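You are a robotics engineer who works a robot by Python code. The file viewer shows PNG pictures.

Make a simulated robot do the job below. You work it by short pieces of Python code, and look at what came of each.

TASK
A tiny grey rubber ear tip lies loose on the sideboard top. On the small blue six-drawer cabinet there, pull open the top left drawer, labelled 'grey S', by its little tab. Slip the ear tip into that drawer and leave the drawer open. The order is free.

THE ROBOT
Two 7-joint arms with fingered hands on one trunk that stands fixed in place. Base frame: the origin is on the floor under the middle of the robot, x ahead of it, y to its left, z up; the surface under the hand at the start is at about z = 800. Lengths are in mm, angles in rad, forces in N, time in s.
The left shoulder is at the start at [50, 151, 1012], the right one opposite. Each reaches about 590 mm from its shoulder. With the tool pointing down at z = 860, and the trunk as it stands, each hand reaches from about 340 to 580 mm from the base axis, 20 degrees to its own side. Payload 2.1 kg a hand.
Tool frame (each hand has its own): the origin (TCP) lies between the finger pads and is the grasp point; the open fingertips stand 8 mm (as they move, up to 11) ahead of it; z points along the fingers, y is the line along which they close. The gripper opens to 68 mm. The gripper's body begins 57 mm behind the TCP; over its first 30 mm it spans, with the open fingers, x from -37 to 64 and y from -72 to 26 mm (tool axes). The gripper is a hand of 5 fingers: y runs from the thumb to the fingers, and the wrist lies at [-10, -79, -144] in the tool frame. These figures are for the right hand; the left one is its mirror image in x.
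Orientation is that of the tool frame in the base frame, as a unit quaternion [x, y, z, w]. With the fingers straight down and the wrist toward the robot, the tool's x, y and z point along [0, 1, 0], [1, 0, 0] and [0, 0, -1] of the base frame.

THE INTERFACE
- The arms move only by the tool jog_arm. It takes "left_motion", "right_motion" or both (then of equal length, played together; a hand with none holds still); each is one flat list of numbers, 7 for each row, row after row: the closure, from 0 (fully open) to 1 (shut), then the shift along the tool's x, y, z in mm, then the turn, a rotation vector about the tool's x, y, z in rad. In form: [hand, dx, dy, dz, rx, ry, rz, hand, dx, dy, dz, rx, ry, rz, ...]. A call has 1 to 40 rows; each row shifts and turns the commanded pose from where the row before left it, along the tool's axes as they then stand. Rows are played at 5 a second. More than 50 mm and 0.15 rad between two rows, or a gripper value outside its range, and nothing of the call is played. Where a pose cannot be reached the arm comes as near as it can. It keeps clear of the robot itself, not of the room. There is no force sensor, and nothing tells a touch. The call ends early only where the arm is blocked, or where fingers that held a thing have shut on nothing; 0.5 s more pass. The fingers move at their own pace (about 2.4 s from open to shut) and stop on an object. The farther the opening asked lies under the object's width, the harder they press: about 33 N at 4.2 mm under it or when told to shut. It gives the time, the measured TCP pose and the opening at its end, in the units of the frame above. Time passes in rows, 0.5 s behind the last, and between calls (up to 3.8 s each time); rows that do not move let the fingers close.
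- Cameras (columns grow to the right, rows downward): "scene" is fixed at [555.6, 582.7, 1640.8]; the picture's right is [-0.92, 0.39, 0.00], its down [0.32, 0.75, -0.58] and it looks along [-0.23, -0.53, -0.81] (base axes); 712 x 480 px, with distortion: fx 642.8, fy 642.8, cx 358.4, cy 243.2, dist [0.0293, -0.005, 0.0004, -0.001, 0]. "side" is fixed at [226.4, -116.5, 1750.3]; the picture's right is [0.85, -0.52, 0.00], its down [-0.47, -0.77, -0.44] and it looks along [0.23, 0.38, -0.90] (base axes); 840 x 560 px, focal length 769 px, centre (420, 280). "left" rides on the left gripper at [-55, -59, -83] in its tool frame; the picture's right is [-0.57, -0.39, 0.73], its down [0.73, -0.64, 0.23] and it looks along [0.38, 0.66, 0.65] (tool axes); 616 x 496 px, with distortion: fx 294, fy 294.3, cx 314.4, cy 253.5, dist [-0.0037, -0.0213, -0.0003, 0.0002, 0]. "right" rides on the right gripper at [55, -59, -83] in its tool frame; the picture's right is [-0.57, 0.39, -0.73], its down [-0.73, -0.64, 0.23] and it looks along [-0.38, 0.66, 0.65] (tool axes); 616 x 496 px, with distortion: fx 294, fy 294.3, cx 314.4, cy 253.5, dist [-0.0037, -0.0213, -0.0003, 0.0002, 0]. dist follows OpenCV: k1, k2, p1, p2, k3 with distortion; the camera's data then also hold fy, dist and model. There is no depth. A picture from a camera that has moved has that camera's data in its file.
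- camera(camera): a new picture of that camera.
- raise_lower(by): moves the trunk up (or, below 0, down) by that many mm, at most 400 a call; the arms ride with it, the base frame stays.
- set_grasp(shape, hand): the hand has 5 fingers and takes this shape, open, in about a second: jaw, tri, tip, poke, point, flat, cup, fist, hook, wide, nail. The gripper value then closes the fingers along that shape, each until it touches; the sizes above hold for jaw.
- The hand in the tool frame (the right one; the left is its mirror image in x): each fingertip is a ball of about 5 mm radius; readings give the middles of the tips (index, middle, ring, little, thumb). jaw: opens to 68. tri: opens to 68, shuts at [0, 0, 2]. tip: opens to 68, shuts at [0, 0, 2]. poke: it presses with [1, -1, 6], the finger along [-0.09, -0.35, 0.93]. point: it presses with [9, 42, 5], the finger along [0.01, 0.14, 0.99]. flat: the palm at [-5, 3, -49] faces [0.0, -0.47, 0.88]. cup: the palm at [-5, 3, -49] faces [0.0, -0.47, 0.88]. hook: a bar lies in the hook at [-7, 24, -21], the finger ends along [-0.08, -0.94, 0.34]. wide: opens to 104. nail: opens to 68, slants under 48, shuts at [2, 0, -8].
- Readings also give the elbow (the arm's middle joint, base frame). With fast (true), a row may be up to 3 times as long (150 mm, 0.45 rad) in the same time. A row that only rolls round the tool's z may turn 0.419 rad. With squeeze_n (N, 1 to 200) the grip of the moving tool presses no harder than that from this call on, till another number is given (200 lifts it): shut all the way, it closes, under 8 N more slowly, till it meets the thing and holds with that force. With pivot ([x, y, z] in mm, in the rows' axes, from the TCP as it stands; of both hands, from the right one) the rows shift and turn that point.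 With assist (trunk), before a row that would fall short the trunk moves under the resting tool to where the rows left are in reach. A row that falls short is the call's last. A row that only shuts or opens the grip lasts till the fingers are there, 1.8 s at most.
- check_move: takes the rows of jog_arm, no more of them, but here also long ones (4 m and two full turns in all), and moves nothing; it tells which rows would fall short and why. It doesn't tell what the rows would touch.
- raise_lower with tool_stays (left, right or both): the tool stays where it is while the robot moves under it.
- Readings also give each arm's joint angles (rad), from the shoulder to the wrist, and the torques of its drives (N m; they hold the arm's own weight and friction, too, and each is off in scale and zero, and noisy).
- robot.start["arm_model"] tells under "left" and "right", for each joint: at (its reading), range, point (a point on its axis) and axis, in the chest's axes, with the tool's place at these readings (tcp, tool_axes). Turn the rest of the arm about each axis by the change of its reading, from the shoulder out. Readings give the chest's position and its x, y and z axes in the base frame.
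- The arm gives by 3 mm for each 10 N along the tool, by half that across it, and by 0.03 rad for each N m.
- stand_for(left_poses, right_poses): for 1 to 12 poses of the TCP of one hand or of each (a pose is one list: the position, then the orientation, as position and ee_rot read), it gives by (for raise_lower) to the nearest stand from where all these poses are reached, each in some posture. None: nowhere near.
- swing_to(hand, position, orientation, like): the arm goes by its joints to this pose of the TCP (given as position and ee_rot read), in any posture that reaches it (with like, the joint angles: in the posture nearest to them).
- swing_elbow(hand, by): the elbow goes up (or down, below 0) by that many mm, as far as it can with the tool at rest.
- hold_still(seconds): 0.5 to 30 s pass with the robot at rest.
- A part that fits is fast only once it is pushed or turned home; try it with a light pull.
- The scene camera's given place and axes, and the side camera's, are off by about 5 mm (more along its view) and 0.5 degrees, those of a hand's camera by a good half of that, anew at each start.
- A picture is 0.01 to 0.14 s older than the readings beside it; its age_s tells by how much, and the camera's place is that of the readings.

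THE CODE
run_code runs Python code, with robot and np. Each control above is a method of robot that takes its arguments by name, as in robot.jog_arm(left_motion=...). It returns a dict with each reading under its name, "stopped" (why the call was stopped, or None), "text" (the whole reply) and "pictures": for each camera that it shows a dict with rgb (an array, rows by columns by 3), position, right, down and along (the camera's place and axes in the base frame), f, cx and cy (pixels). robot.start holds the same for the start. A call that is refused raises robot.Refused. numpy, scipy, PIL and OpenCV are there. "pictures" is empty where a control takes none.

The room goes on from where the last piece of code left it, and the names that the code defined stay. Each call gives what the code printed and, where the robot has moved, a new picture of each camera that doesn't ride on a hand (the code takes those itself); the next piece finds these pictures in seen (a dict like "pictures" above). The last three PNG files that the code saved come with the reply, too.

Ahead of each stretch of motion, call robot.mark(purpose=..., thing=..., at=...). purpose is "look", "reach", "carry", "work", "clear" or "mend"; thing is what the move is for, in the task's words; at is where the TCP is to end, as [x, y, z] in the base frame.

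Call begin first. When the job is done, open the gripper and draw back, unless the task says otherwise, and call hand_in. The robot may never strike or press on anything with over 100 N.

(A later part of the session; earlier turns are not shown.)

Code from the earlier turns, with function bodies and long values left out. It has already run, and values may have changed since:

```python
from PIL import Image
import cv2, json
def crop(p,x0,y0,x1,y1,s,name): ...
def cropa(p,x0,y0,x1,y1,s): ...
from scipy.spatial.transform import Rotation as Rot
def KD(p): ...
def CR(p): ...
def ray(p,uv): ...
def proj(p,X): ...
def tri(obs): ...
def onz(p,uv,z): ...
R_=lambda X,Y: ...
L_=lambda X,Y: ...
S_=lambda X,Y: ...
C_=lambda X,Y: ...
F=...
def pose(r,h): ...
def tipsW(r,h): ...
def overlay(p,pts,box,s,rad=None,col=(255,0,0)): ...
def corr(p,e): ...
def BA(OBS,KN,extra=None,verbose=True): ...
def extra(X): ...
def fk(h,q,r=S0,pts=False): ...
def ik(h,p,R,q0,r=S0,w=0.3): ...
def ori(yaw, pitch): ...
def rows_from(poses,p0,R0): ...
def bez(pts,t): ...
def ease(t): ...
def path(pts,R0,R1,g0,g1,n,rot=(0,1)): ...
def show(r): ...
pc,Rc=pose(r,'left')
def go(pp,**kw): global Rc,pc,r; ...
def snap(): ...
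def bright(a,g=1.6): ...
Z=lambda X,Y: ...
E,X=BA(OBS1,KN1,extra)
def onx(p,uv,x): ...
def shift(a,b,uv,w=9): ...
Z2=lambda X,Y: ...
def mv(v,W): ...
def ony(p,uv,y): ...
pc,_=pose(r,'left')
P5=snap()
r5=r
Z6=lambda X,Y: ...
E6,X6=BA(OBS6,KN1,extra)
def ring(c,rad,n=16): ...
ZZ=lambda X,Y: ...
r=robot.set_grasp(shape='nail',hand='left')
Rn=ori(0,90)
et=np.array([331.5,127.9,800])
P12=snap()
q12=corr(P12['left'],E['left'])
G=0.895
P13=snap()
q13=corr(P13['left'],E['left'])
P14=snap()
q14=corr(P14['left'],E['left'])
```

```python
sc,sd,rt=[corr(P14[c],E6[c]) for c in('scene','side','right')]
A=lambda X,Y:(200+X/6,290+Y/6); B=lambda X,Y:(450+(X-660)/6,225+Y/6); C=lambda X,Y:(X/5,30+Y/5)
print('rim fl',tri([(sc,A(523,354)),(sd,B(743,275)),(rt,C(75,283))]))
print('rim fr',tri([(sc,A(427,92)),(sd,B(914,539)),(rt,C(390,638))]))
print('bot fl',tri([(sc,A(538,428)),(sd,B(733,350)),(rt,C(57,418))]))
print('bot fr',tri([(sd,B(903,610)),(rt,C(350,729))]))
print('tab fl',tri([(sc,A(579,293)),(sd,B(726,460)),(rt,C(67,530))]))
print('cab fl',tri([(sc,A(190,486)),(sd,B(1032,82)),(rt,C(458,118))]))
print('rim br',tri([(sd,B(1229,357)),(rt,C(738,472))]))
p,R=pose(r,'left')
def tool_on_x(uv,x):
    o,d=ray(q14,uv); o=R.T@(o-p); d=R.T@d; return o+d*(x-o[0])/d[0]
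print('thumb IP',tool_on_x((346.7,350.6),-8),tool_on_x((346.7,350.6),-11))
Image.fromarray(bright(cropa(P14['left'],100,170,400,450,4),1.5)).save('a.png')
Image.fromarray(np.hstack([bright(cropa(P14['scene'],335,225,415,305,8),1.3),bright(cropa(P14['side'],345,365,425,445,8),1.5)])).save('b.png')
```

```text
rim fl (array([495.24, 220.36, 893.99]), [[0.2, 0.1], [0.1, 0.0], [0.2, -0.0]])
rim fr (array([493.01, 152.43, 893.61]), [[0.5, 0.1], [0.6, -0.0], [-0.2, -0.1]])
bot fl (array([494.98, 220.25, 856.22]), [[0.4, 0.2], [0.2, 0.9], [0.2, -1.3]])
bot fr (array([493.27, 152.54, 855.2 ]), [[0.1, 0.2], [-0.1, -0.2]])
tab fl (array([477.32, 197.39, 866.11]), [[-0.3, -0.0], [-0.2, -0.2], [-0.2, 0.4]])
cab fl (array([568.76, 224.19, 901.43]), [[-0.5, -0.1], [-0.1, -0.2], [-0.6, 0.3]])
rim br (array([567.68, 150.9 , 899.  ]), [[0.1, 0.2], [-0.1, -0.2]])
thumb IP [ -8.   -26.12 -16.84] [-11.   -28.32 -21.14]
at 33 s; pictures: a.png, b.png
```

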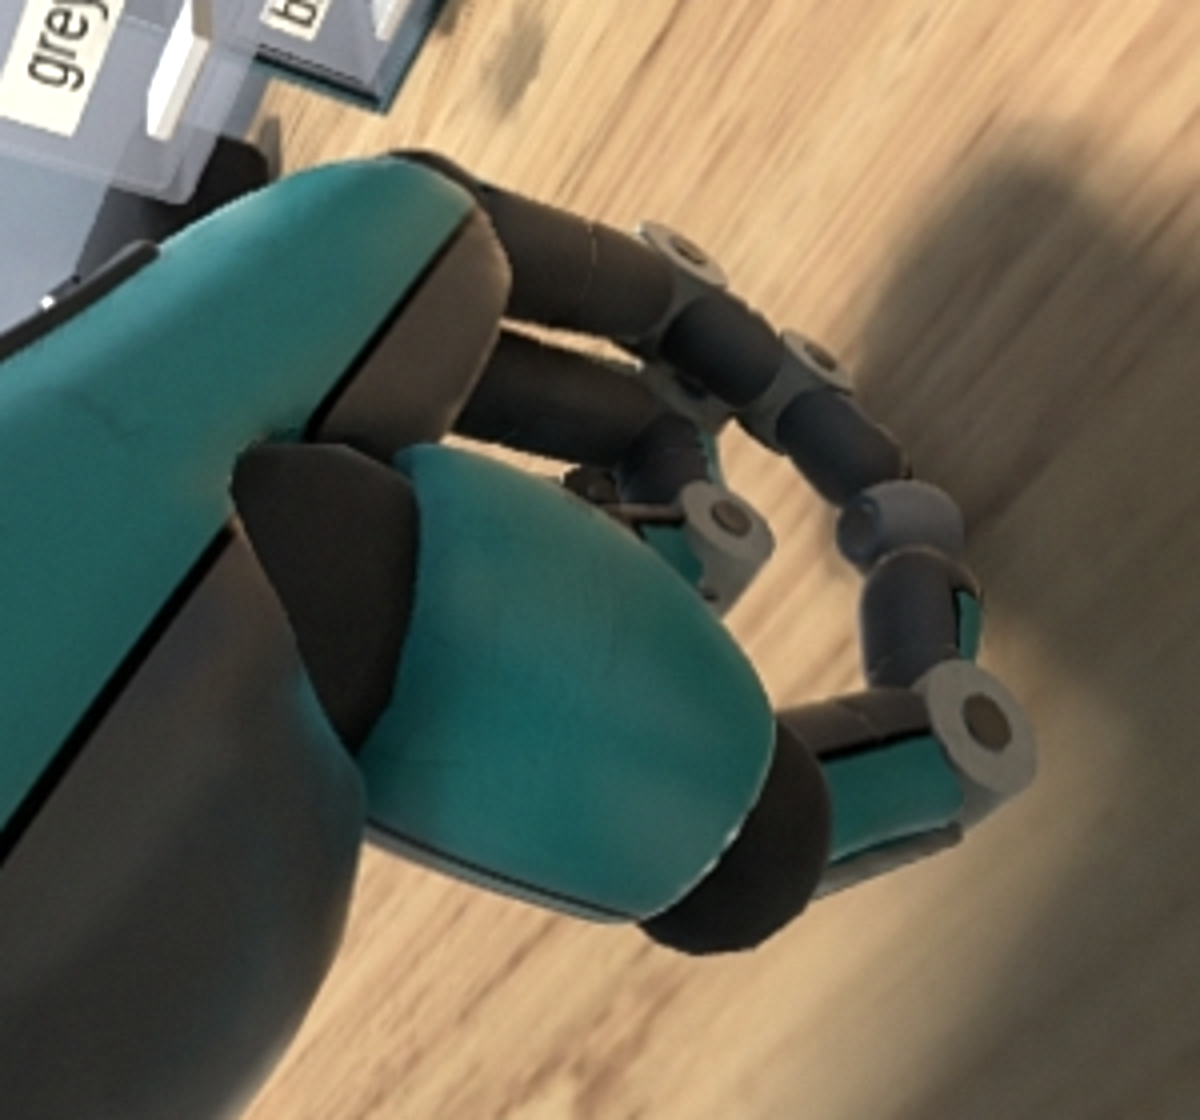

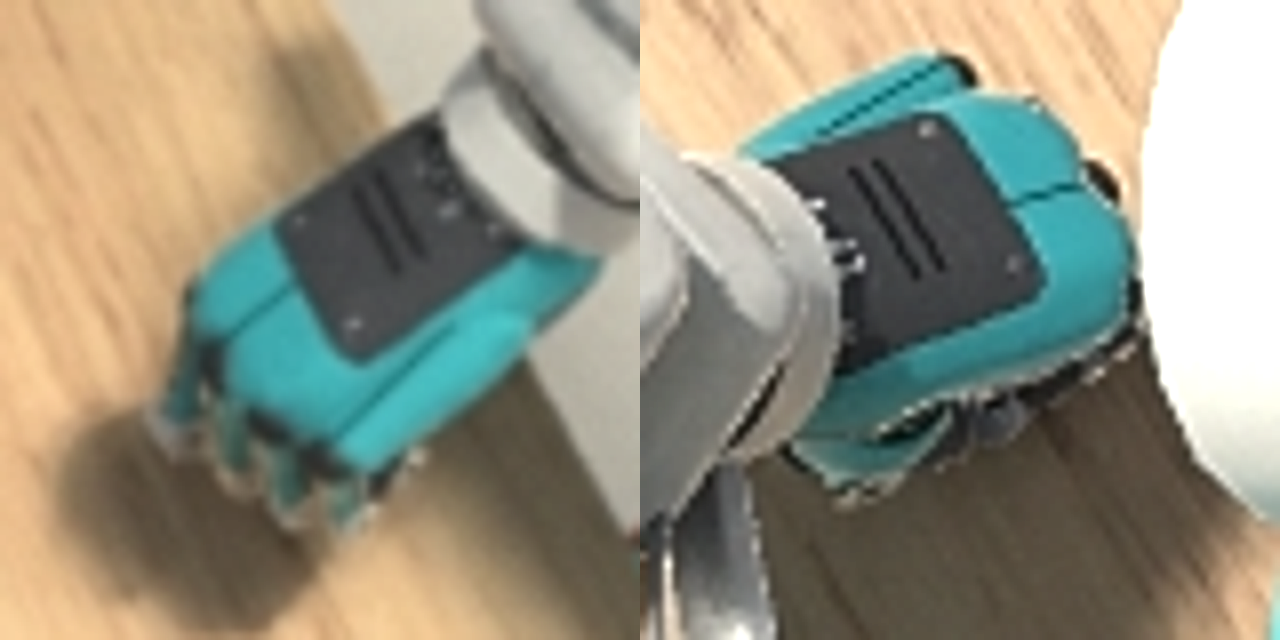

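```python
D=lambda X,Y:(100+X/4,170+Y/4)
for nm,uv,xs in [('iDIP',D(820,355),(-7,-9)),('iPIP',D(683,248),(-10,-12)),('iMCP',D(420,200),(-8,-10)),('tMCP',D(715,830),(-2,-4,-6)),('tMeta',D(560,680),(-3,-6)),('mDIP',D(730,513),(1,3))]:
    print(nm,[tool_on_x(uv,x) for x in xs])
tl=lambda W:R.T@(W-p)
SC=lambda X,Y:(335+X/8,225+Y/8); SD=lambda X,Y:(345+(X-640)/8,365+Y/8)
W,e=tri([(sc,SC(165,420)),(q14,D(670,268))]); print('iPIP',tl(W),e)
W,e=tri([(sc,SC(330,470)),(sd,SD(955,72))]); print('lMCP',tl(W),e)
W,e=tri([(sc,SC(215,355)),(sd,SD(1095,185))]); print('mMCP',tl(W),e)
# little finger joints from the pulled pose
p5,R5=pose(r5,'left'); s5,d5=corr(P5['scene'],E6['scene']),corr(P5['side'],E6['side'])
for nm,a,b in [('lPIP',(523,162),(768,397)),('lDIP',(567,190),(818,413)),('tIP',(558,295),None)]:
    if b: W,e=tri([(s5,(190+a[0]/5,280+a[1]/5)),(d5,(440+(b[0]-700)/5,215+b[1]/5))]); print(nm,R5.T@(W-p5),e)
```

```text
iDIP [array([ -7.  ,  17.07, -11.06]), array([ -9.  ,  13.83, -14.11])]
iPIP [array([-10.  ,  23.58, -27.17]), array([-12.  ,  19.83, -29.71])]
iMCP [array([ -8.  ,  20.88, -52.01]), array([-10.  ,  17.41, -53.38])]
tMCP [array([ -2.  , -29.79, -38.44]), array([ -4.  , -30.95, -40.17]), array([ -6.  , -32.11, -41.9 ])]
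tMeta [array([ -3.  , -20.27, -47.  ]), array([ -6.  , -22.6 , -49.15])]
mDIP [array([  1.  ,   1.05, -23.26]), array([  3.  ,   3.25, -21.08])]
iPIP [ -4.18  29.96 -22.95] [[0.1, 0.1], [-0.0, -0.5]]
lMCP [ 34.06  15.51 -54.07] [[-0.3, 0.0], [-0.4, 0.0]]
mMCP [  6.72  24.68 -57.57] [[0.3, 0.1], [0.3, -0.0]]
lPIP [ 37.03  -2.45 -37.5 ] [[4.6, 0.3], [4.8, -0.9]]
lDIP [ 25.74  -1.9  -29.76] [[-4.4, -0.3], [-4.6, 0.7]]
at 33 s; pictures: none, as the robot has not moved
```

```python
from scipy.optimize import minimize
def chain(pts,n=5):
    pts=np.array(pts,float); return np.vstack([a+(b-a)*np.linspace(0,1,n)[:,None] for a,b in zip(pts,pts[1:])])
o=2.5 # opening allowance for each side
HM=np.vstack([
 chain([[-1.6,7.5+o,-7.5,5],[-3,16+o,-12.5,5.5],[-5,26+o*.6,-26,6],[-8,21,-54,8]]),
 chain([[-1.2,-9-o,-8.5,5.5],[-2,-26-o,-17.5,7],[-4,-31-o*.6,-40,8],[-4,-22,-50,11],[-6,-12,-66,11]]),
 chain([[6,-3,-34,5],[7,3,-21,5.5],[7,21,-20,6],[6,22,-56,7]]),
 chain([[16.5,-4.5,-39,5],[17,2,-26,5.5],[19,19,-22,6],[20,19,-55,7]]),
 chain([[24,-4.5,-43,5],[27,0,-30,5],[31,14,-26,6],[33,14,-54,7]]),
 chain([[-5,10,-65,12],[-3,-40,-100,16]]),chain([[28,5,-62,11],[24,-40,-100,16]]),
 [[-55,-59,-83,22],[10,-79,-144,45]]])
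ET=np.array([-1.5,-0.5,-7.0])
BOX=[([493,152,854],[496,221,894]),([493,151.5,854],[570,154,895]),([493,218.5,854],[570,221,895]),([567.5,0,800],[692,225,901.5]),([476,175,862],[494,198,867])]
def clr(p,R,each=False):
    W=p+HM[:,:3]@R.T; d=[]
    for a,b in BOX:
        a,b=np.array(a),np.array(b); qd=np.abs(W-(a+b)/2)-(b-a)/2
        d.append(np.linalg.norm(np.maximum(qd,0),axis=1)+np.minimum(qd.max(1),0)-HM[:,3])
    d=np.array(d); return d.min(1) if each else d.min()
def ori2(yaw,ty,tx): return ori(yaw,90)@Rot.from_euler('YX',[ty,tx],degrees=True).as_matrix()
qn=np.array(r['left_joint angles'])
for h in [864,868]:
  for yaw in [0,-20,-35,-45]:
    for ty in [0,15,30,40]:
        best=None
        for tx in [-10,0,10]:
            Rr=ori2(yaw,ty,tx)
            s=minimize(lambda v:-clr(np.r_[v,h]-Rr@ET,Rr),[533,183],method='Nelder-Mead',options={'initial_simplex':[[533,183],[537,183],[533,187]]})
            if best is None or s.fun<best[0]: best=(s.fun,tx,s.x,Rr)
        pt=np.r_[best[2],h]-best[3]@ET
        q,e=ik('left',pt,best[3],qn,r); q2_,e2=ik('left',pt+[-10,0,50],best[3],qn,r)
        print(h,yaw,ty,best[1],'clr',round(-best[0],1),best[2],'ik',round(e,1),round(e2,1),q)
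```

```text
864 0 0 10 clr 0.5 [529.77 177.84] ik 3.6 0.0 [ 1.65  0.19 -1.08  0.24  1.08 -1.14  0.03]
864 0 15 10 clr 0.4 [529.89 182.49] ik 2.4 0.0 [ 1.66  0.12 -1.25  0.24  0.94 -1.15  0.11]
864 0 30 10 clr 0.3 [529.89 190.03] ik 3.2 0.0 [ 1.65  0.05 -1.43  0.24  0.82 -1.17  0.18]
864 0 40 10 clr -0.6 [529.83 199.11] ik 4.5 0.0 [ 1.63  0.02 -1.53  0.24  0.73 -1.19  0.22]
864 -20 0 0 clr 0.6 [534.94 182.8 ] ik 0.0 0.0 [ 1.55  0.34 -0.95  0.45  1.21 -1.06 -0.36]
864 -20 15 10 clr 0.7 [532.14 186.95] ik 0.1 0.0 [ 1.64  0.18 -1.11  0.28  1.01 -1.1  -0.33]
864 -20 30 10 clr 0.3 [535.6  198.28] ik 0.0 0.0 [ 1.6   0.33 -1.35  0.67  0.86 -1.12 -0.04]
864 -20 40 0 clr -5.9 [538.65 182.39] ik 0.0 0.0 [ 1.59  0.46 -1.53  1.04  0.65 -1.05  0.25]
864 -35 0 0 clr -0.6 [530.46 186.27] ik 7.0 0.4 [ 1.6   0.3  -0.93  0.24  1.4  -1.12 -0.81]
864 -35 15 10 clr -0.1 [530.62 192.77] ik 0.5 0.0 [ 1.63  0.22 -1.02  0.25  1.12 -1.1  -0.7 ]
864 -35 30 0 clr -5.6 [539.73 174.53] ik 0.0 0.0 [ 1.54  0.52 -1.35  1.    0.97 -0.89 -0.19]
864 -35 40 0 clr -5.5 [539.77 179.26] ik 0.0 0.0 [ 1.58  0.56 -1.52  1.13  0.78 -0.86  0.01]
864 -45 0 0 clr -0.4 [527.37 187.81] ik 14.3 7.7 [ 1.61  0.33 -1.04  0.24  1.59 -1.17 -0.99]
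864 -45 15 10 clr 0.1 [529.34 195.41] ik 2.7 0.0 [ 1.63  0.24 -1.    0.24  1.21 -1.12 -0.93]
864 -45 30 0 clr -0.9 [538.94 195.39] ik 0.0 0.0 [ 1.48  0.58 -1.2   0.95  1.15 -0.86 -0.6 ]
864 -45 40 0 clr -5.2 [541.87 171.26] ik 0.0 0.0 [ 1.56  0.59 -1.48  1.13  0.92 -0.75 -0.24]
868 0 0 10 clr 0.6 [529.82 178.33] ik 3.7 0.0 [ 1.66  0.19 -1.09  0.24  1.08 -1.15  0.03]
868 0 15 10 clr 0.5 [529.77 183.26] ik 2.3 0.0 [ 1.67  0.12 -1.25  0.24  0.94 -1.16  0.1 ]
868 0 30 10 clr 0.4 [529.81 186.97] ik 3.2 0.0 [ 1.66  0.05 -1.43  0.24  0.82 -1.18  0.18]
868 0 40 0 clr -1.2 [534.75 194.34] ik 0.0 0.0 [ 1.6   0.27 -1.52  0.76  0.6  -1.24  0.43]
868 -20 0 0 clr 1.0 [534.47 183.05] ik 0.0 0.0 [ 1.55  0.35 -0.95  0.48  1.21 -1.07 -0.35]
868 -20 15 10 clr 1.4 [531.94 188.  ] ik 0.1 0.0 [ 1.64  0.19 -1.11  0.29  1.02 -1.12 -0.32]
868 -20 30 10 clr 0.9 [534.96 198.45] ik 0.0 0.0 [ 1.61  0.33 -1.35  0.69  0.86 -1.13 -0.04]
868 -20 40 0 clr -5.4 [537.81 178.18] ik 0.0 0.0 [ 1.6   0.45 -1.52  1.05  0.65 -1.07  0.26]
868 -35 0 0 clr -0.1 [530.04 186.48] ik 6.6 0.4 [ 1.61  0.3  -0.92  0.24  1.39 -1.13 -0.8 ]
868 -35 15 10 clr 0.8 [530.2  193.32] ik 0.2 0.0 [ 1.64  0.22 -1.02  0.26  1.11 -1.11 -0.69]
868 -35 30 -10 clr -0.5 [543.02 191.1 ] ik 0.0 0.0 [ 1.49  0.65 -1.32  1.08  1.07 -0.69 -0.3 ]
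868 -35 40 10 clr -5.3 [538.66 174.69] ik 0.0 0.0 [ 1.6   0.42 -1.48  0.96  0.79 -1.05 -0.05]
868 -45 0 0 clr 0.0 [527.01 187.99] ik 14.0 7.8 [ 1.62  0.33 -1.02  0.24  1.57 -1.18 -0.99]
868 -45 15 10 clr 0.9 [528.75 192.85] ik 2.0 0.0 [ 1.64  0.24 -0.99  0.24  1.2  -1.13 -0.92]
868 -45 30 0 clr -0.8 [538.88 194.57] ik 0.0 0.0 [ 1.49  0.58 -1.2   0.95  1.15 -0.87 -0.6 ]
868 -45 40 0 clr -5.2 [541.87 171.26] ik 0.0 0.0 [ 1.57  0.59 -1.47  1.13  0.92 -0.76 -0.25]
at 33 s; pictures: none, as the robot has not moved
```

```python
rng=np.random.default_rng(0)
for h in [866,870,874,878,882]:
  for yaw in [0,-20,-35,-50,-65]:
    best=None
    for k in range(6):
        def f(v):
            Rr=ori2(yaw,v[2],v[3]); return -clr(np.r_[v[:2],h]-Rr@ET,Rr)+max(0,abs(v[3])-15)+max(0,-v[2])+max(0,v[2]-50)
        v0=np.array([533,187,18,3])+rng.normal(size=4)*[2,4,8,4]
        s=minimize(f,v0,method='Nelder-Mead',options={'initial_simplex':np.vstack([v0,v0+np.diag([3,3,5,5])]),'maxfev':400})
        if best is None or s.fun<best.fun: best=s
    v=best.x; Rr=ori2(yaw,v[2],v[3]); pt=np.r_[v[:2],h]-Rr@ET
    q,e=ik('left',pt,Rr,qn,r)
    print(h,yaw,'clr',round(-best.fun,1),v,'ik',round(e,1),q[3].round(2))
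```

```text
866 0 clr 0.6 [530.27 180.75   5.01   9.08] ik 1.5 0.24
866 -20 clr 1.2 [531.59 192.9   17.81  12.18] ik 1.6 0.24
866 -35 clr 0.5 [530.52 197.19  21.24  15.  ] ik 0.1 0.32
866 -50 clr 0.8 [527.93 193.25  13.8   10.22] ik 5.6 0.24
866 -65 clr -1.0 [519.99 187.97   0.     6.96] ik 32.0 0.24
870 0 clr 0.7 [529.91 180.33   4.18   9.51] ik 2.2 0.24
870 -20 clr 1.8 [533.95 187.86  19.2    7.52] ik 0.0 0.63
870 -35 clr 1.1 [531.7  192.85  21.26  11.06] ik 0.0 0.6
870 -50 clr 1.5 [524.99 193.87  11.92  14.75] ik 11.0 0.24
870 -65 clr -0.9 [528.69 189.31   8.99   6.41] ik 21.6 0.24
874 0 clr 0.8 [530.1  187.11  22.33   9.08] ik 0.8 0.25
874 -20 clr 2.4 [532.62 193.6   20.28  10.11] ik 0.0 0.52
874 -35 clr 1.9 [535.05 200.13  33.58  11.73] ik 0.0 0.86
874 -50 clr 2.2 [525.78 190.77   9.97   8.4 ] ik 8.7 0.24
874 -65 clr -0.7 [520.   188.53  11.64   3.34] ik 9.0 0.24
878 0 clr 0.9 [530.49 182.3   10.04   6.87] ik 0.0 0.52
878 -20 clr 2.8 [531.51 183.76  18.67  11.56] ik 0.0 0.35
878 -35 clr 3.1 [533.21 195.01  23.28   6.62] ik 0.0 0.79
878 -50 clr 2.8 [528.47 190.54  16.52   4.18] ik 0.0 0.55
878 -65 clr -0.2 [526.75 183.82   0.    -4.1 ] ik 32.2 0.24
882 0 clr 1.3 [535.27 191.4    0.    -6.97] ik 0.0 0.99
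882 -20 clr 3.4 [533.16 192.07  14.34   4.15] ik 0.0 0.69
882 -35 clr 3.9 [531.75 194.15  23.05   8.78] ik 0.0 0.74
882 -50 clr 4.6 [534.98 182.88  12.4  -14.11] ik 0.0 0.53
882 -65 clr 1.4 [533.64 182.49   9.84  -8.37] ik 19.7 0.24
at 33 s; pictures: none, as the robot has not moved
```

```python
Rd=ori2(-28,21,7)
for h in [876,882,888,894,900,910]:
    s=minimize(lambda v:-clr(np.r_[v,h]-Rd@ET,Rd),[533,190],method='Nelder-Mead',options={'initial_simplex':[[533,190],[536,190],[533,193]]})
    print(h,s.x,clr(np.r_[s.x,h]-Rd@ET,Rd,True))
hov=np.array([532.5,189,912.])-Rd@ET
pp=path([pc,[345,135,900],[470,185,965],[522,189,935],hov],Rc,Rd,G,G,20,rot=(0.05,0.8))
low=np.array([533,191,876.])-Rd@ET
print(robot.check_move(left_motion=rows_from(pp+[(G,low,Rd)],pc,Rc))['text'])
q=qn
for g,p_,R_2 in pp:
    q,e=ik('left',p_,R_2,q,r); print(p_,round(e,1),q,round(clr(p_,R_2),1))
```

```text
876 [533.31 189.84] [ 2.34  4.3  11.39  2.34 18.51]
882 [532.42 191.79] [ 3.49  8.39 12.05  3.49 23.44]
888 [532.15 190.42] [ 5.22  9.77 14.21  5.22 28.58]
894 [531.35 192.26] [ 8.83 14.38 14.87  8.83 33.57]
900 [529.59 193.2 ] [13.23 19.08 16.67 13.23 38.12]
910 [527.06 193.66] [20.9  26.63 21.57 20.9  45.81]
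every row is in reach
left fingertips at the last pose, as now bent (base frame): [[538.0, 187.0, 874.0], [531.0, 188.0, 903.0], [535.0, 195.0, 912.0], [536.0, 200.0, 918.0], [523.0, 195.0, 878.0]]
[334.51 130.78 823.62] 0.0 [ 1.26  1.03 -1.32  2.34  0.7  -1.44  1.3 ] 118.2
[337.2  131.86 833.16] 0.0 [ 1.29  1.03 -1.3   2.34  0.74 -1.46  1.28] 115.3
[342.12 133.79 845.03] 0.0 [ 1.33  1.03 -1.28  2.32  0.8  -1.47  1.22] 110.6
[349.83 136.78 858.52] 0.0 [ 1.38  1.02 -1.26  2.28  0.86 -1.49  1.15] 103.2
[360.62 140.88 872.81] 0.0 [ 1.44  1.   -1.24  2.22  0.93 -1.49  1.06] 94.8
[374.42 145.99 887.06] 0.0 [ 1.49  0.97 -1.22  2.13  0.98 -1.5   0.95] 86.6
[390.8  151.87 900.41] 0.0 [ 1.54  0.94 -1.21  2.02  1.02 -1.5   0.82] 76.4
[409.01 158.18 912.11] 0.0 [ 1.58  0.9  -1.21  1.9   1.05 -1.49  0.69] 65.6
[428.14 164.53 921.54] 0.0 [ 1.62  0.85 -1.21  1.76  1.07 -1.47  0.55] 55.2
[447.21 170.56 928.31] 0.0 [ 1.65  0.79 -1.22  1.61  1.08 -1.45  0.41] 47.4
[465.3  175.95 932.27] 0.0 [ 1.68  0.73 -1.23  1.46  1.09 -1.42  0.28] 43.3
[481.66 180.5  933.54] 0.0 [ 1.7   0.67 -1.24  1.32  1.09 -1.38  0.15] 40.6
[495.76 184.14 932.45] 0.0 [ 1.71  0.61 -1.25  1.18  1.09 -1.35  0.04] 39.9
[507.36 186.9  929.52] 0.0 [ 1.72  0.55 -1.26  1.06  1.1  -1.31 -0.07] 38.7
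[516.43 188.89 925.38] 0.0 [ 1.72  0.51 -1.27  0.96  1.1  -1.27 -0.15] 35.7
[523.16 190.27 920.66] 0.0 [ 1.72  0.47 -1.26  0.87  1.1  -1.24 -0.2 ] 33.3
[527.9  191.22 915.95] 0.0 [ 1.71  0.44 -1.26  0.8   1.11 -1.22 -0.23] 28.4
[531.03 191.88 911.72] 0.0 [ 1.71  0.42 -1.26  0.76  1.11 -1.2  -0.25] 23.3
[532.96 192.33 908.32] 0.0 [ 1.7   0.4  -1.26  0.73  1.11 -1.18 -0.27] 19.6
[534.02 192.62 905.99] 0.0 [ 1.7   0.4  -1.26  0.71  1.11 -1.17 -0.28] 17.4
at 33 s; pictures: scene, side
```

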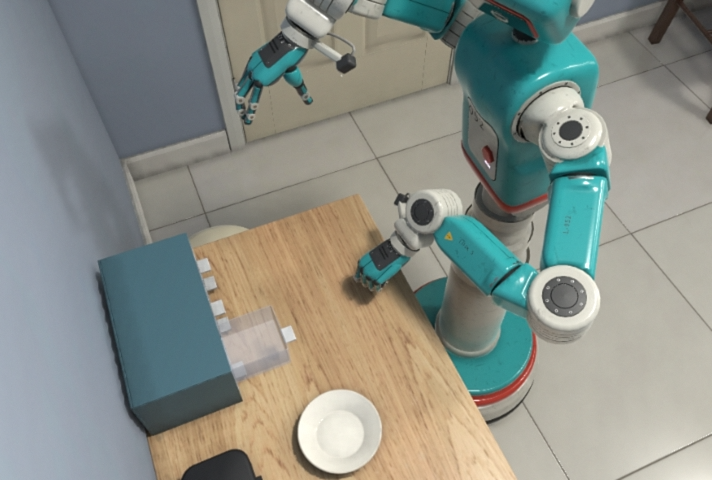

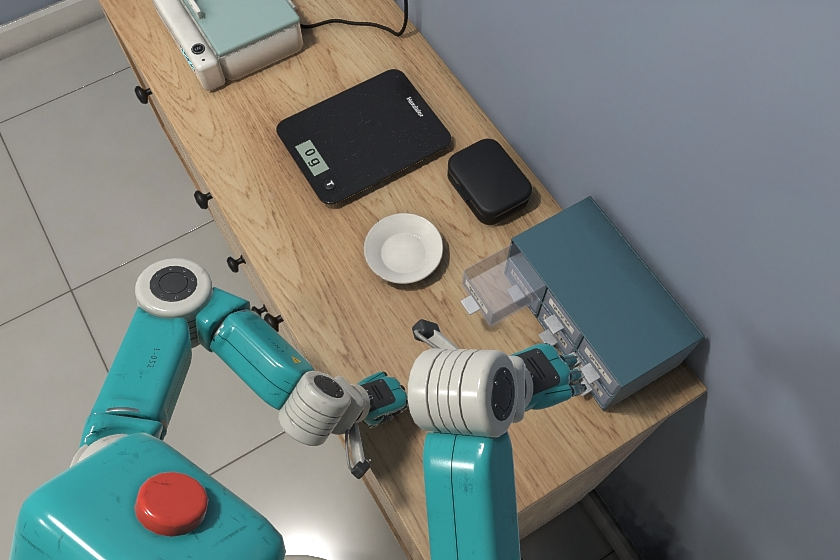

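```python
hov=np.array([531.5,190,902.])-Rd@ET
pp=path([pc,[345,135,890],[470,185,955],[524,190,928],hov],Rc,Rd,G,G,19,rot=(0.05,0.8))
print(min(clr(a,b) for g,a,b in pp))
robot.mark(purpose='carry',thing="grey rubber ear tip",at=low.tolist())
go(pp)
P15=snap(); r15=r
def ovs(pic,box,s,g=1.3):
    p,R=pose(r,'left'); x0,y0,x1,y1=box; im=bright(cropa(pic,*box,s),g).copy()
    for m in HM[[0,4,9,14,15,19,24,39,44,54,59,69,74]]:
        W=p+R@m[:3]; uv=proj(pic,W)[0]; cv2.circle(im,(int((uv[0]-x0)*s),int((uv[1]-y0)*s)),int(m[3]*pic['f']/((W-pic['position'])@pic['along'])*s),(255,0,0),1)
    return im
DR=np.array([[495.2,220.4,894],[493,152.4,893.6],[568.8,224.2,901.4],[567.9,149,901.4],[493.3,152.5,855.2],[495,220.3,856]])
Image.fromarray(bright(overlay(corr(P15['left'],E['left']),DR,(0,0,616,496),2),1.3)).save('a.png')
Image.fromarray(np.hstack([ovs(corr(P15['scene'],E6['scene']),(200,280,310,390),6),ovs(corr(P15['side'],E6['side']),(450,225,560,335),6)])).save('b.png')
Image.fromarray(ovs(corr(P15['right'],E6['right']),(0,20,180,200),5)).save('c.png')
```

```text
12.83045409184049
{'stopped': None, 'time_s': 37.5, 'left_position': [531.0, 194.7, 895.3], 'left_ee_rot': [0.834, 0.516, 0.127, -0.147], 'left_opening': 6.1, 'left_shape': 'nail', 'left_fingertips': [[-1.6, 6.4, -7.1], [6.1, -3.2, -31.7], [16.1, -3.4, -37.3], [24.2, -6.1, -40.3], [-1.0, -11.0, -8.2]], 'left_joint angles': [1.648, 0.475, -1.234, 0.873, 1.052, -1.197, -0.197], 'left_joint torques': [6.92, 0.37, 1.93, 0.75, -0.09, 0.14, 0.04], 'left_elbow': [254.8, 231.1, 1011.4], "left joints allow a turn about the tool's z of": [0.175, -1.396], 'chest position': [35.7, 1.2, 1014.0]}
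err [-2.02  1.08 -0.69] [ 0.31 -0.12  0.18]
tips [[535.63 188.   900.55]
 [520.19 195.45 903.77]]
at 38 s; pictures: scene, side, a.png, b.png, c.png
```

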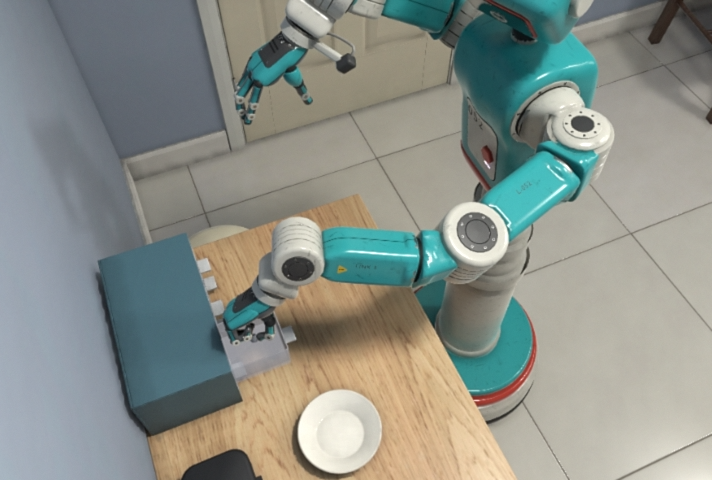

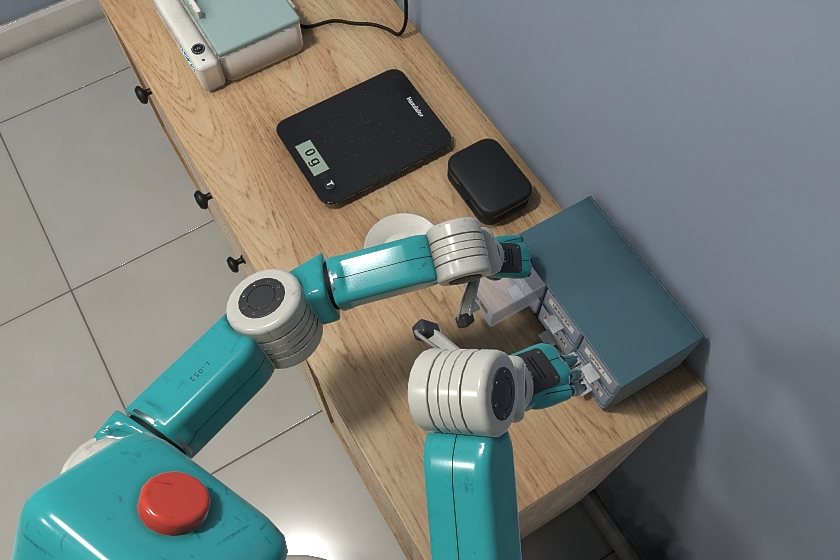

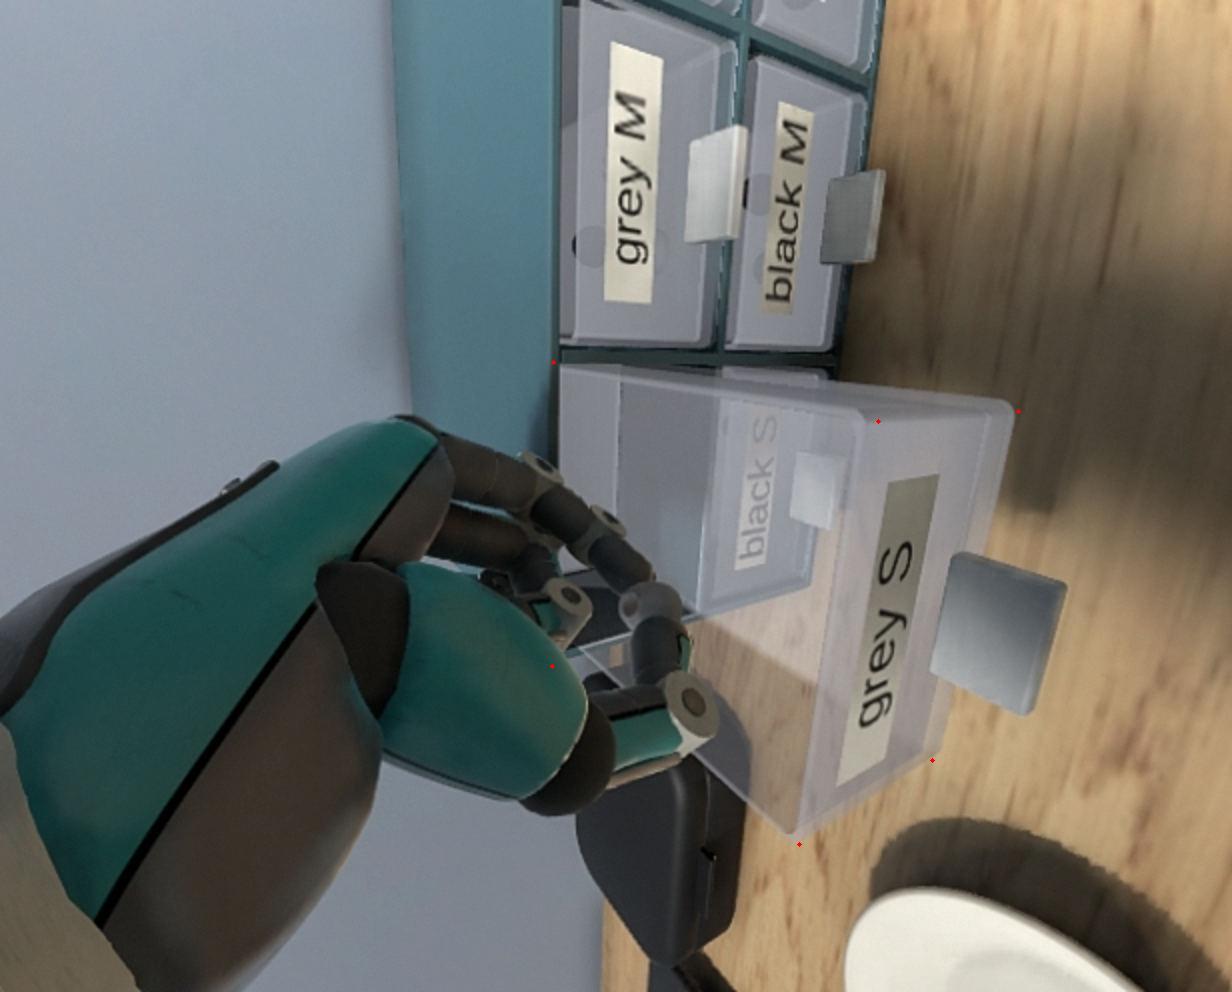

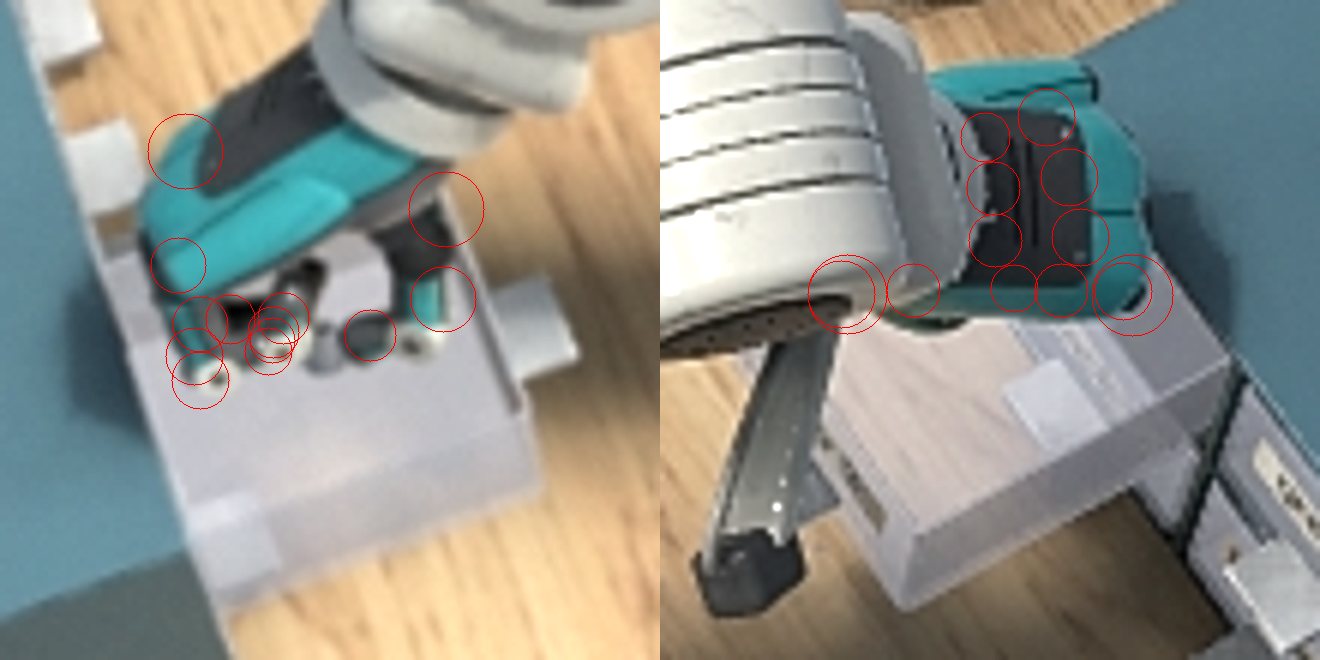

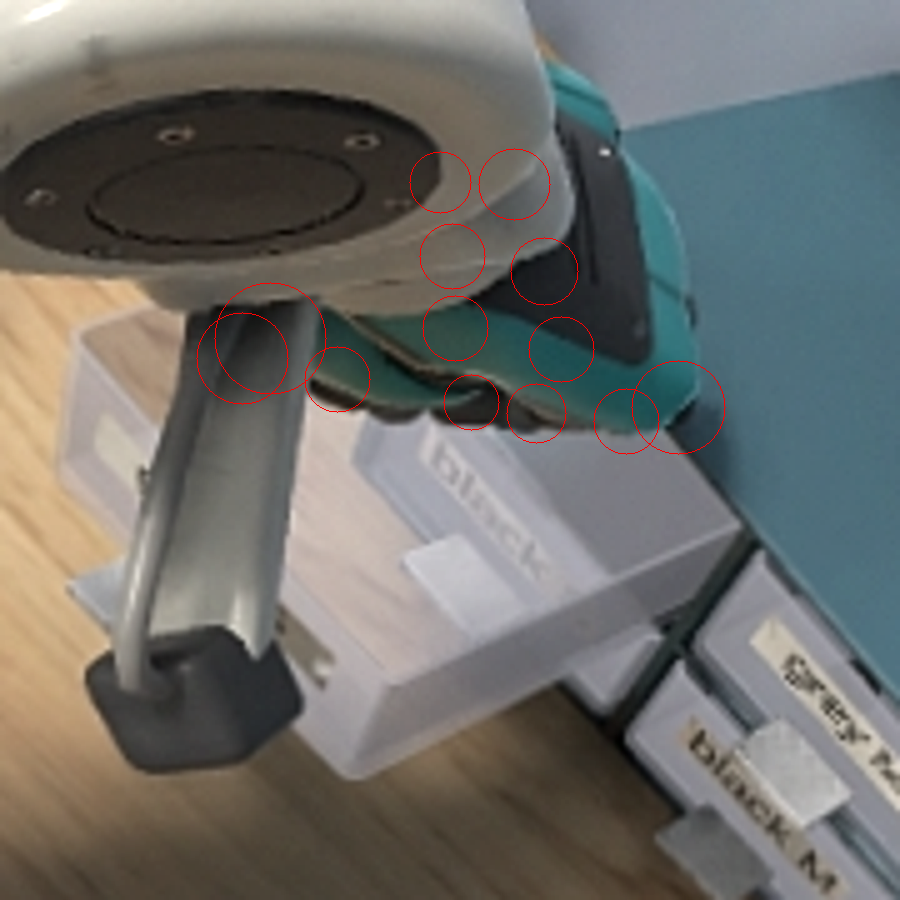

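```python
p,R=pose(r,'left'); tl=lambda W:R.T@(W-p)
s15=corr(P15['scene'],E6['scene']); q15=corr(P15['left'],E['left'])
A=lambda X,Y:(200+X/6,280+Y/6)
for nm,a,b in [('tIP',A(412,335),(344.5,356)),('tMCP',A(422,255),(283,380)),('ttip',A(365,340),(330.3,322)),('ear',A(323,352),(326,303.5)),('itip',A(285,325),(315.5,286))]:
    W,e=tri([(s15,a),(q15,b)]); print(nm,W,tl(W),e)
print('rim',onz(q15,(433,208),894),onz(q15,(398,420),894),'cab',onz(q15,(277,100),901.4),onz(q15,(275,215),901.4))
Image.fromarray(bright(cropa(P15['scene'],210,295,300,365,13),1.3)).save('a.png')
```

```text
tIP [511.16 200.28 906.08] [ -0.11 -21.42  -9.06] [[0.5, 0.2], [-1.4, -1.8]]
tMCP [505.51 195.99 930.64] [  2.83 -27.49 -33.72] [[-0.1, 0.0], [0.3, 0.5]]
ttip [521.44 195.03 903.39] [-0.95 -9.66 -7.93] [[-0.5, -0.2], [1.2, 1.5]]
ear [530.08 192.28 899.4 ] [-0.9  -0.27 -4.76] [[-0.3, -0.1], [0.6, 0.8]]
itip [534.91 185.46 902.05] [-3.46  6.66 -9.49] [[0.5, 0.4], [-1.2, -1.5]]
rim [494.53 151.92 894.  ] [496.01 220.15 894.  ] cab [567.6  116.91 901.4 ] [569.67 164.04 901.4 ]
at 38 s; pictures: a.png
```

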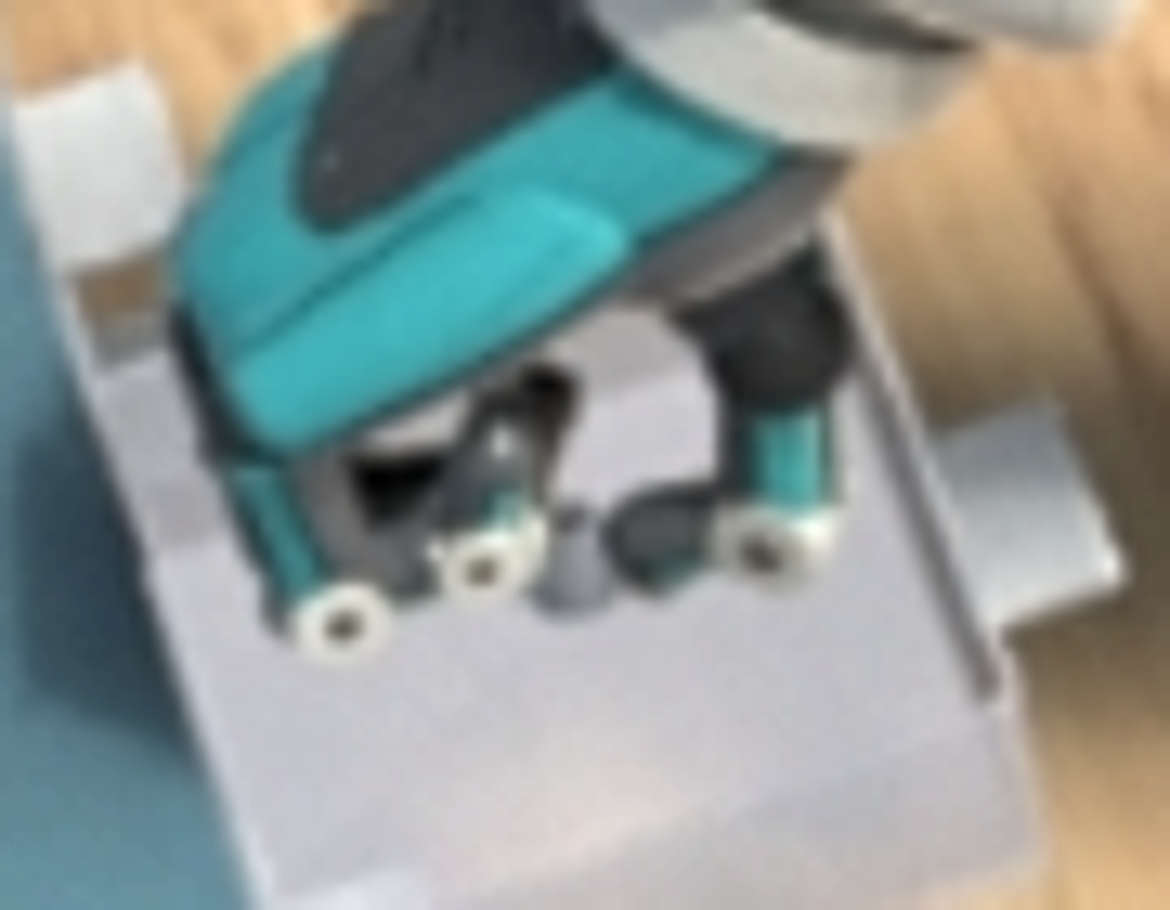

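```python
HM[15:35]=chain([[-1.2,-9.5-o,-8,5.5],[0,-21.5-o,-10,6.5],[1.5,-27.5-o*.6,-34.5,7.5],[-1,-19,-46,10.5],[-6,-12,-66,11]])
off=np.array([1.0,-0.3,0])
for h in [864,868,872,876,882]:
    s=minimize(lambda v:-clr(np.r_[v,h]-Rd@ET,Rd),[532,190],method='Nelder-Mead',options={'initial_simplex':[[532,190],[535,190],[532,193]]})
    print(h,s.x,clr(np.r_[s.x,h]-Rd@ET,Rd,True), np.r_[s.x,h]-Rd@ET+off-p)
    print('    ',clr(np.r_[530.5,193,h]-Rd@ET,Rd,True))
```

```text
864 [532.35 195.13] [ 2.97  4.    3.64  2.97 12.86] [  3.87   3.76 -37.31]
     [ 1.12  2.12  5.77  4.83 10.49]
868 [532.02 193.44] [ 3.33  3.82  5.53  3.33 13.1 ] [  3.55   2.07 -33.31]
     [ 1.92  3.44  5.98  4.85 11.62]
872 [531.52 194.51] [ 3.86  6.88  5.42  3.86 14.75] [  3.04   3.14 -29.31]
     [ 2.86  5.41  6.82  4.88 13.51]
876 [530.93 192.87] [ 4.66  6.81  8.84  4.66 16.24] [  2.45   1.49 -25.31]
     [ 4.26  6.92  8.73  5.08 15.96]
882 [530.34 190.83] [ 5.57  7.53 11.01  5.57 19.91] [  1.87  -0.55 -19.31]
     [ 5.71  9.48  8.83  5.42 20.34]
at 38 s; pictures: none, as the robot has not moved
```

```python
ph=pc.copy()
tgt=pc+[2.2,2.2,-30]
robot.mark(purpose='carry',thing="grey rubber ear tip",at=(p+[2.2,2.2,-30]).tolist())
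go(path([pc,tgt],Rc,Rd,G,G,7))
P16=snap(); r16=r
p,R=pose(r,'left'); print(clr(p-off,R,True))
Image.fromarray(bright(overlay(corr(P16['left'],E['left']),DR+off,(150,120,500,450),3),1.3)).save('a.png')
Image.fromarray(np.hstack([bright(cropa(P15['scene'],200,295,310,395,6),1.2),bright(cropa(P16['scene'],200,295,310,395,6),1.2)])).save('b.png')
print(shift(P15['side'],P16['side'],F['top_bl']['side']),shift(P15['scene'],P16['scene'],(291,335),6))
```

```text
{'stopped': None, 'time_s': 39.3, 'left_position': [533.1, 195.2, 866.3], 'left_ee_rot': [0.834, 0.517, 0.125, -0.146], 'left_opening': 6.1, 'left_shape': 'nail', 'left_fingertips': [[-1.6, 6.4, -7.1], [6.1, -3.2, -31.7], [16.1, -3.4, -37.3], [24.2, -6.1, -40.3], [-1.0, -11.0, -8.2]], 'left_joint angles': [1.578, 0.468, -1.237, 0.852, 1.028, -1.122, -0.194], 'left_joint torques': [6.93, 0.59, 1.95, 0.8, -0.09, 0.1, 0.04], 'left_elbow': [255.3, 228.2, 995.8], "left joints allow a turn about the tool's z of": [0.175, -1.396], 'chest position': [35.7, 1.2, 1014.0]}
err [-2.12 -0.62  0.31] [ 0.08 -0.    0.29]
tips [[537.75 188.53 871.57]
 [522.3  195.97 874.79]]
[ 2.99  4.43  7.91  4.85 13.44]
[0. 0.] [-0.53  0.62]
at 39 s; pictures: scene, side, a.png, b.png
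```

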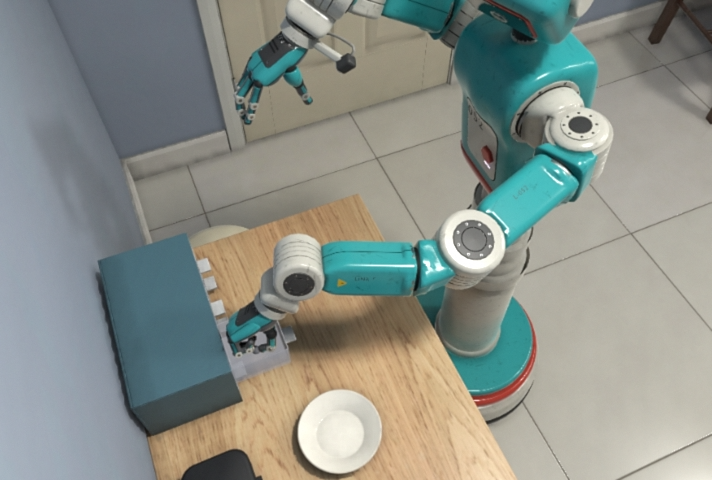

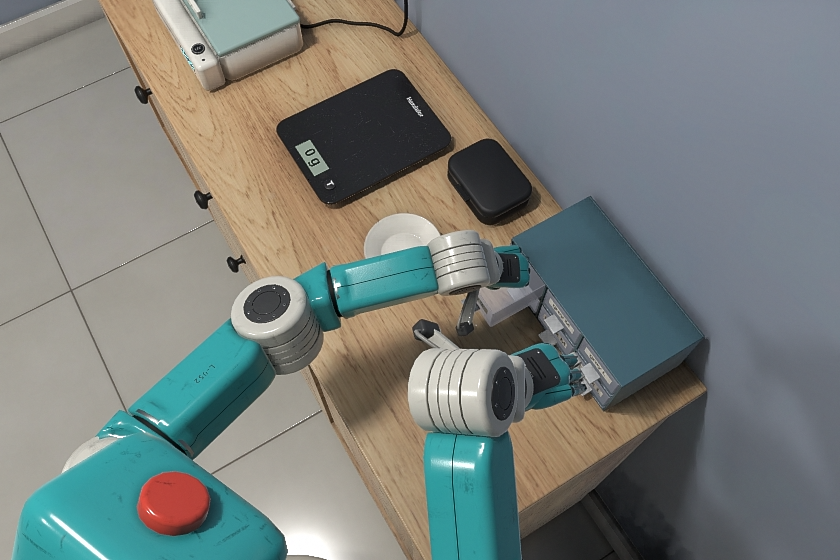

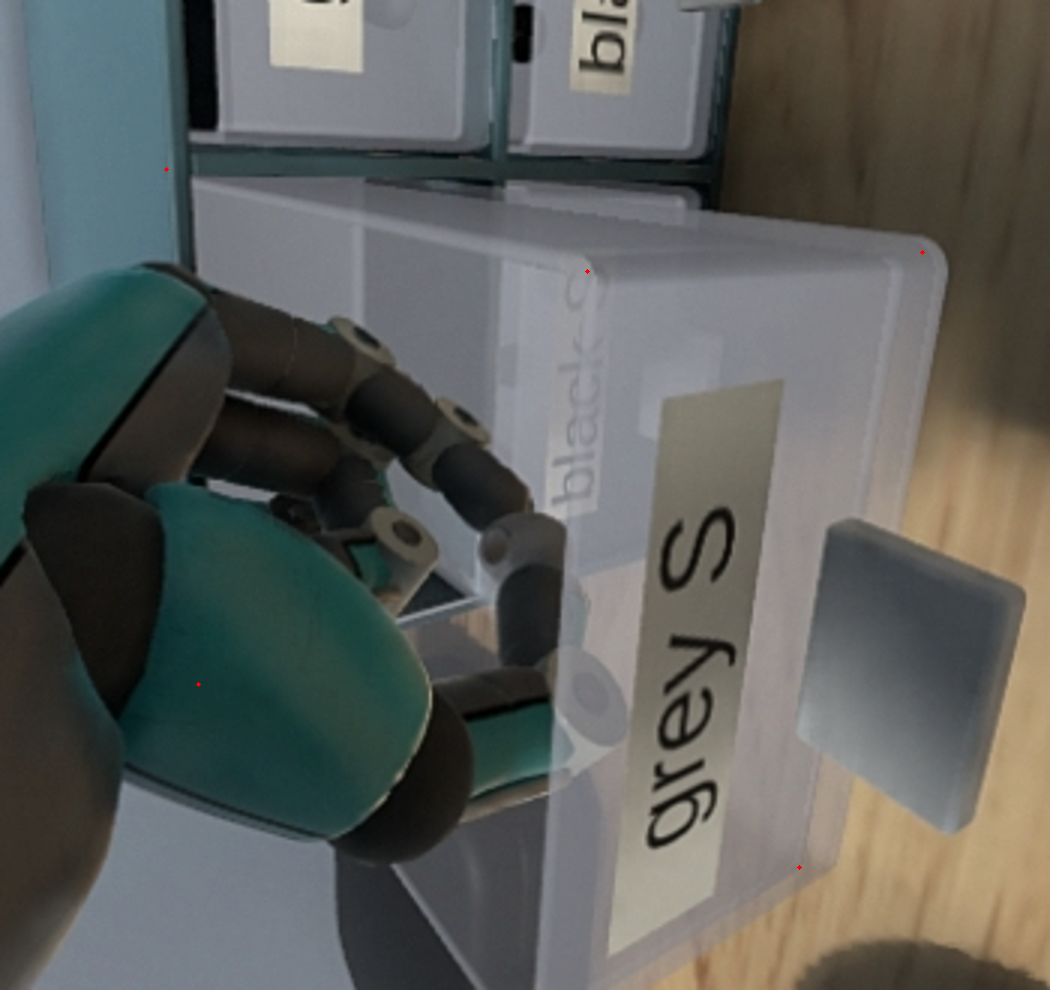

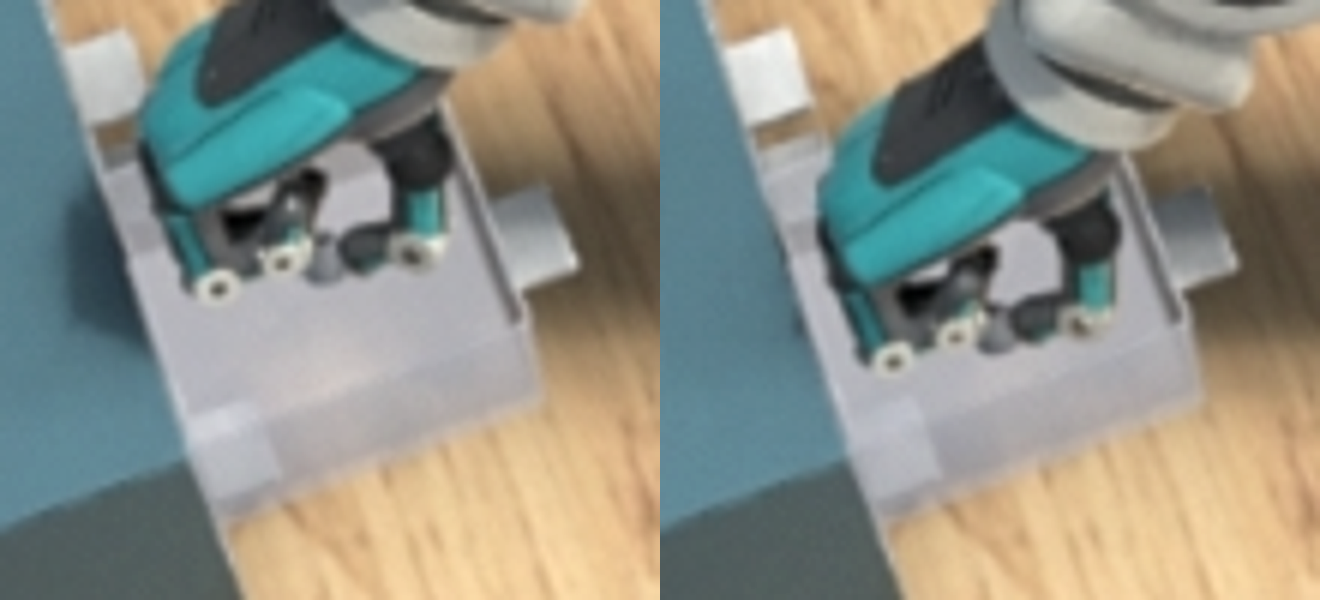

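```python
robot.mark(purpose='clear',thing="grey rubber ear tip",at=p.tolist())
go([(.795,pc.copy(),Rd)])
P17=snap(); r17=r
Image.fromarray(bright(cropa(P17['left'],240,210,420,390,5),1.4)).save('a.png')
Image.fromarray(np.hstack([bright(cropa(P16['scene'],200,295,310,395,6),1.2),bright(cropa(P17['scene'],200,295,310,395,6),1.2)])).save('b.png')
```

```text
{'stopped': None, 'time_s': 40.6, 'left_position': [533.1, 195.1, 866.3], 'left_ee_rot': [0.834, 0.517, 0.126, -0.146], 'left_opening': 13.2, 'left_shape': 'nail', 'left_fingertips': [[-0.9, 12.3, -6.7], [6.0, -2.7, -30.7], [15.3, -5.3, -36.7], [24.2, -6.1, -40.3], [-0.7, -12.9, -8.0]], 'left_joint angles': [1.578, 0.468, -1.237, 0.852, 1.028, -1.122, -0.194], 'left_joint torques': [7.24, 0.18, 1.96, 0.61, -0.05, 0.18, 0.0], 'left_elbow': [255.3, 228.2, 995.8], "left joints allow a turn about the tool's z of": [0.175, -1.396], 'chest position': [35.7, 1.2, 1014.0]}
err [-2.12 -0.72  0.31] [ 0.14 -0.1   0.28]
tips [[543.37 186.65 870.78]
 [520.72 196.99 874.91]]
at 41 s; pictures: scene, side, a.png, b.png
```

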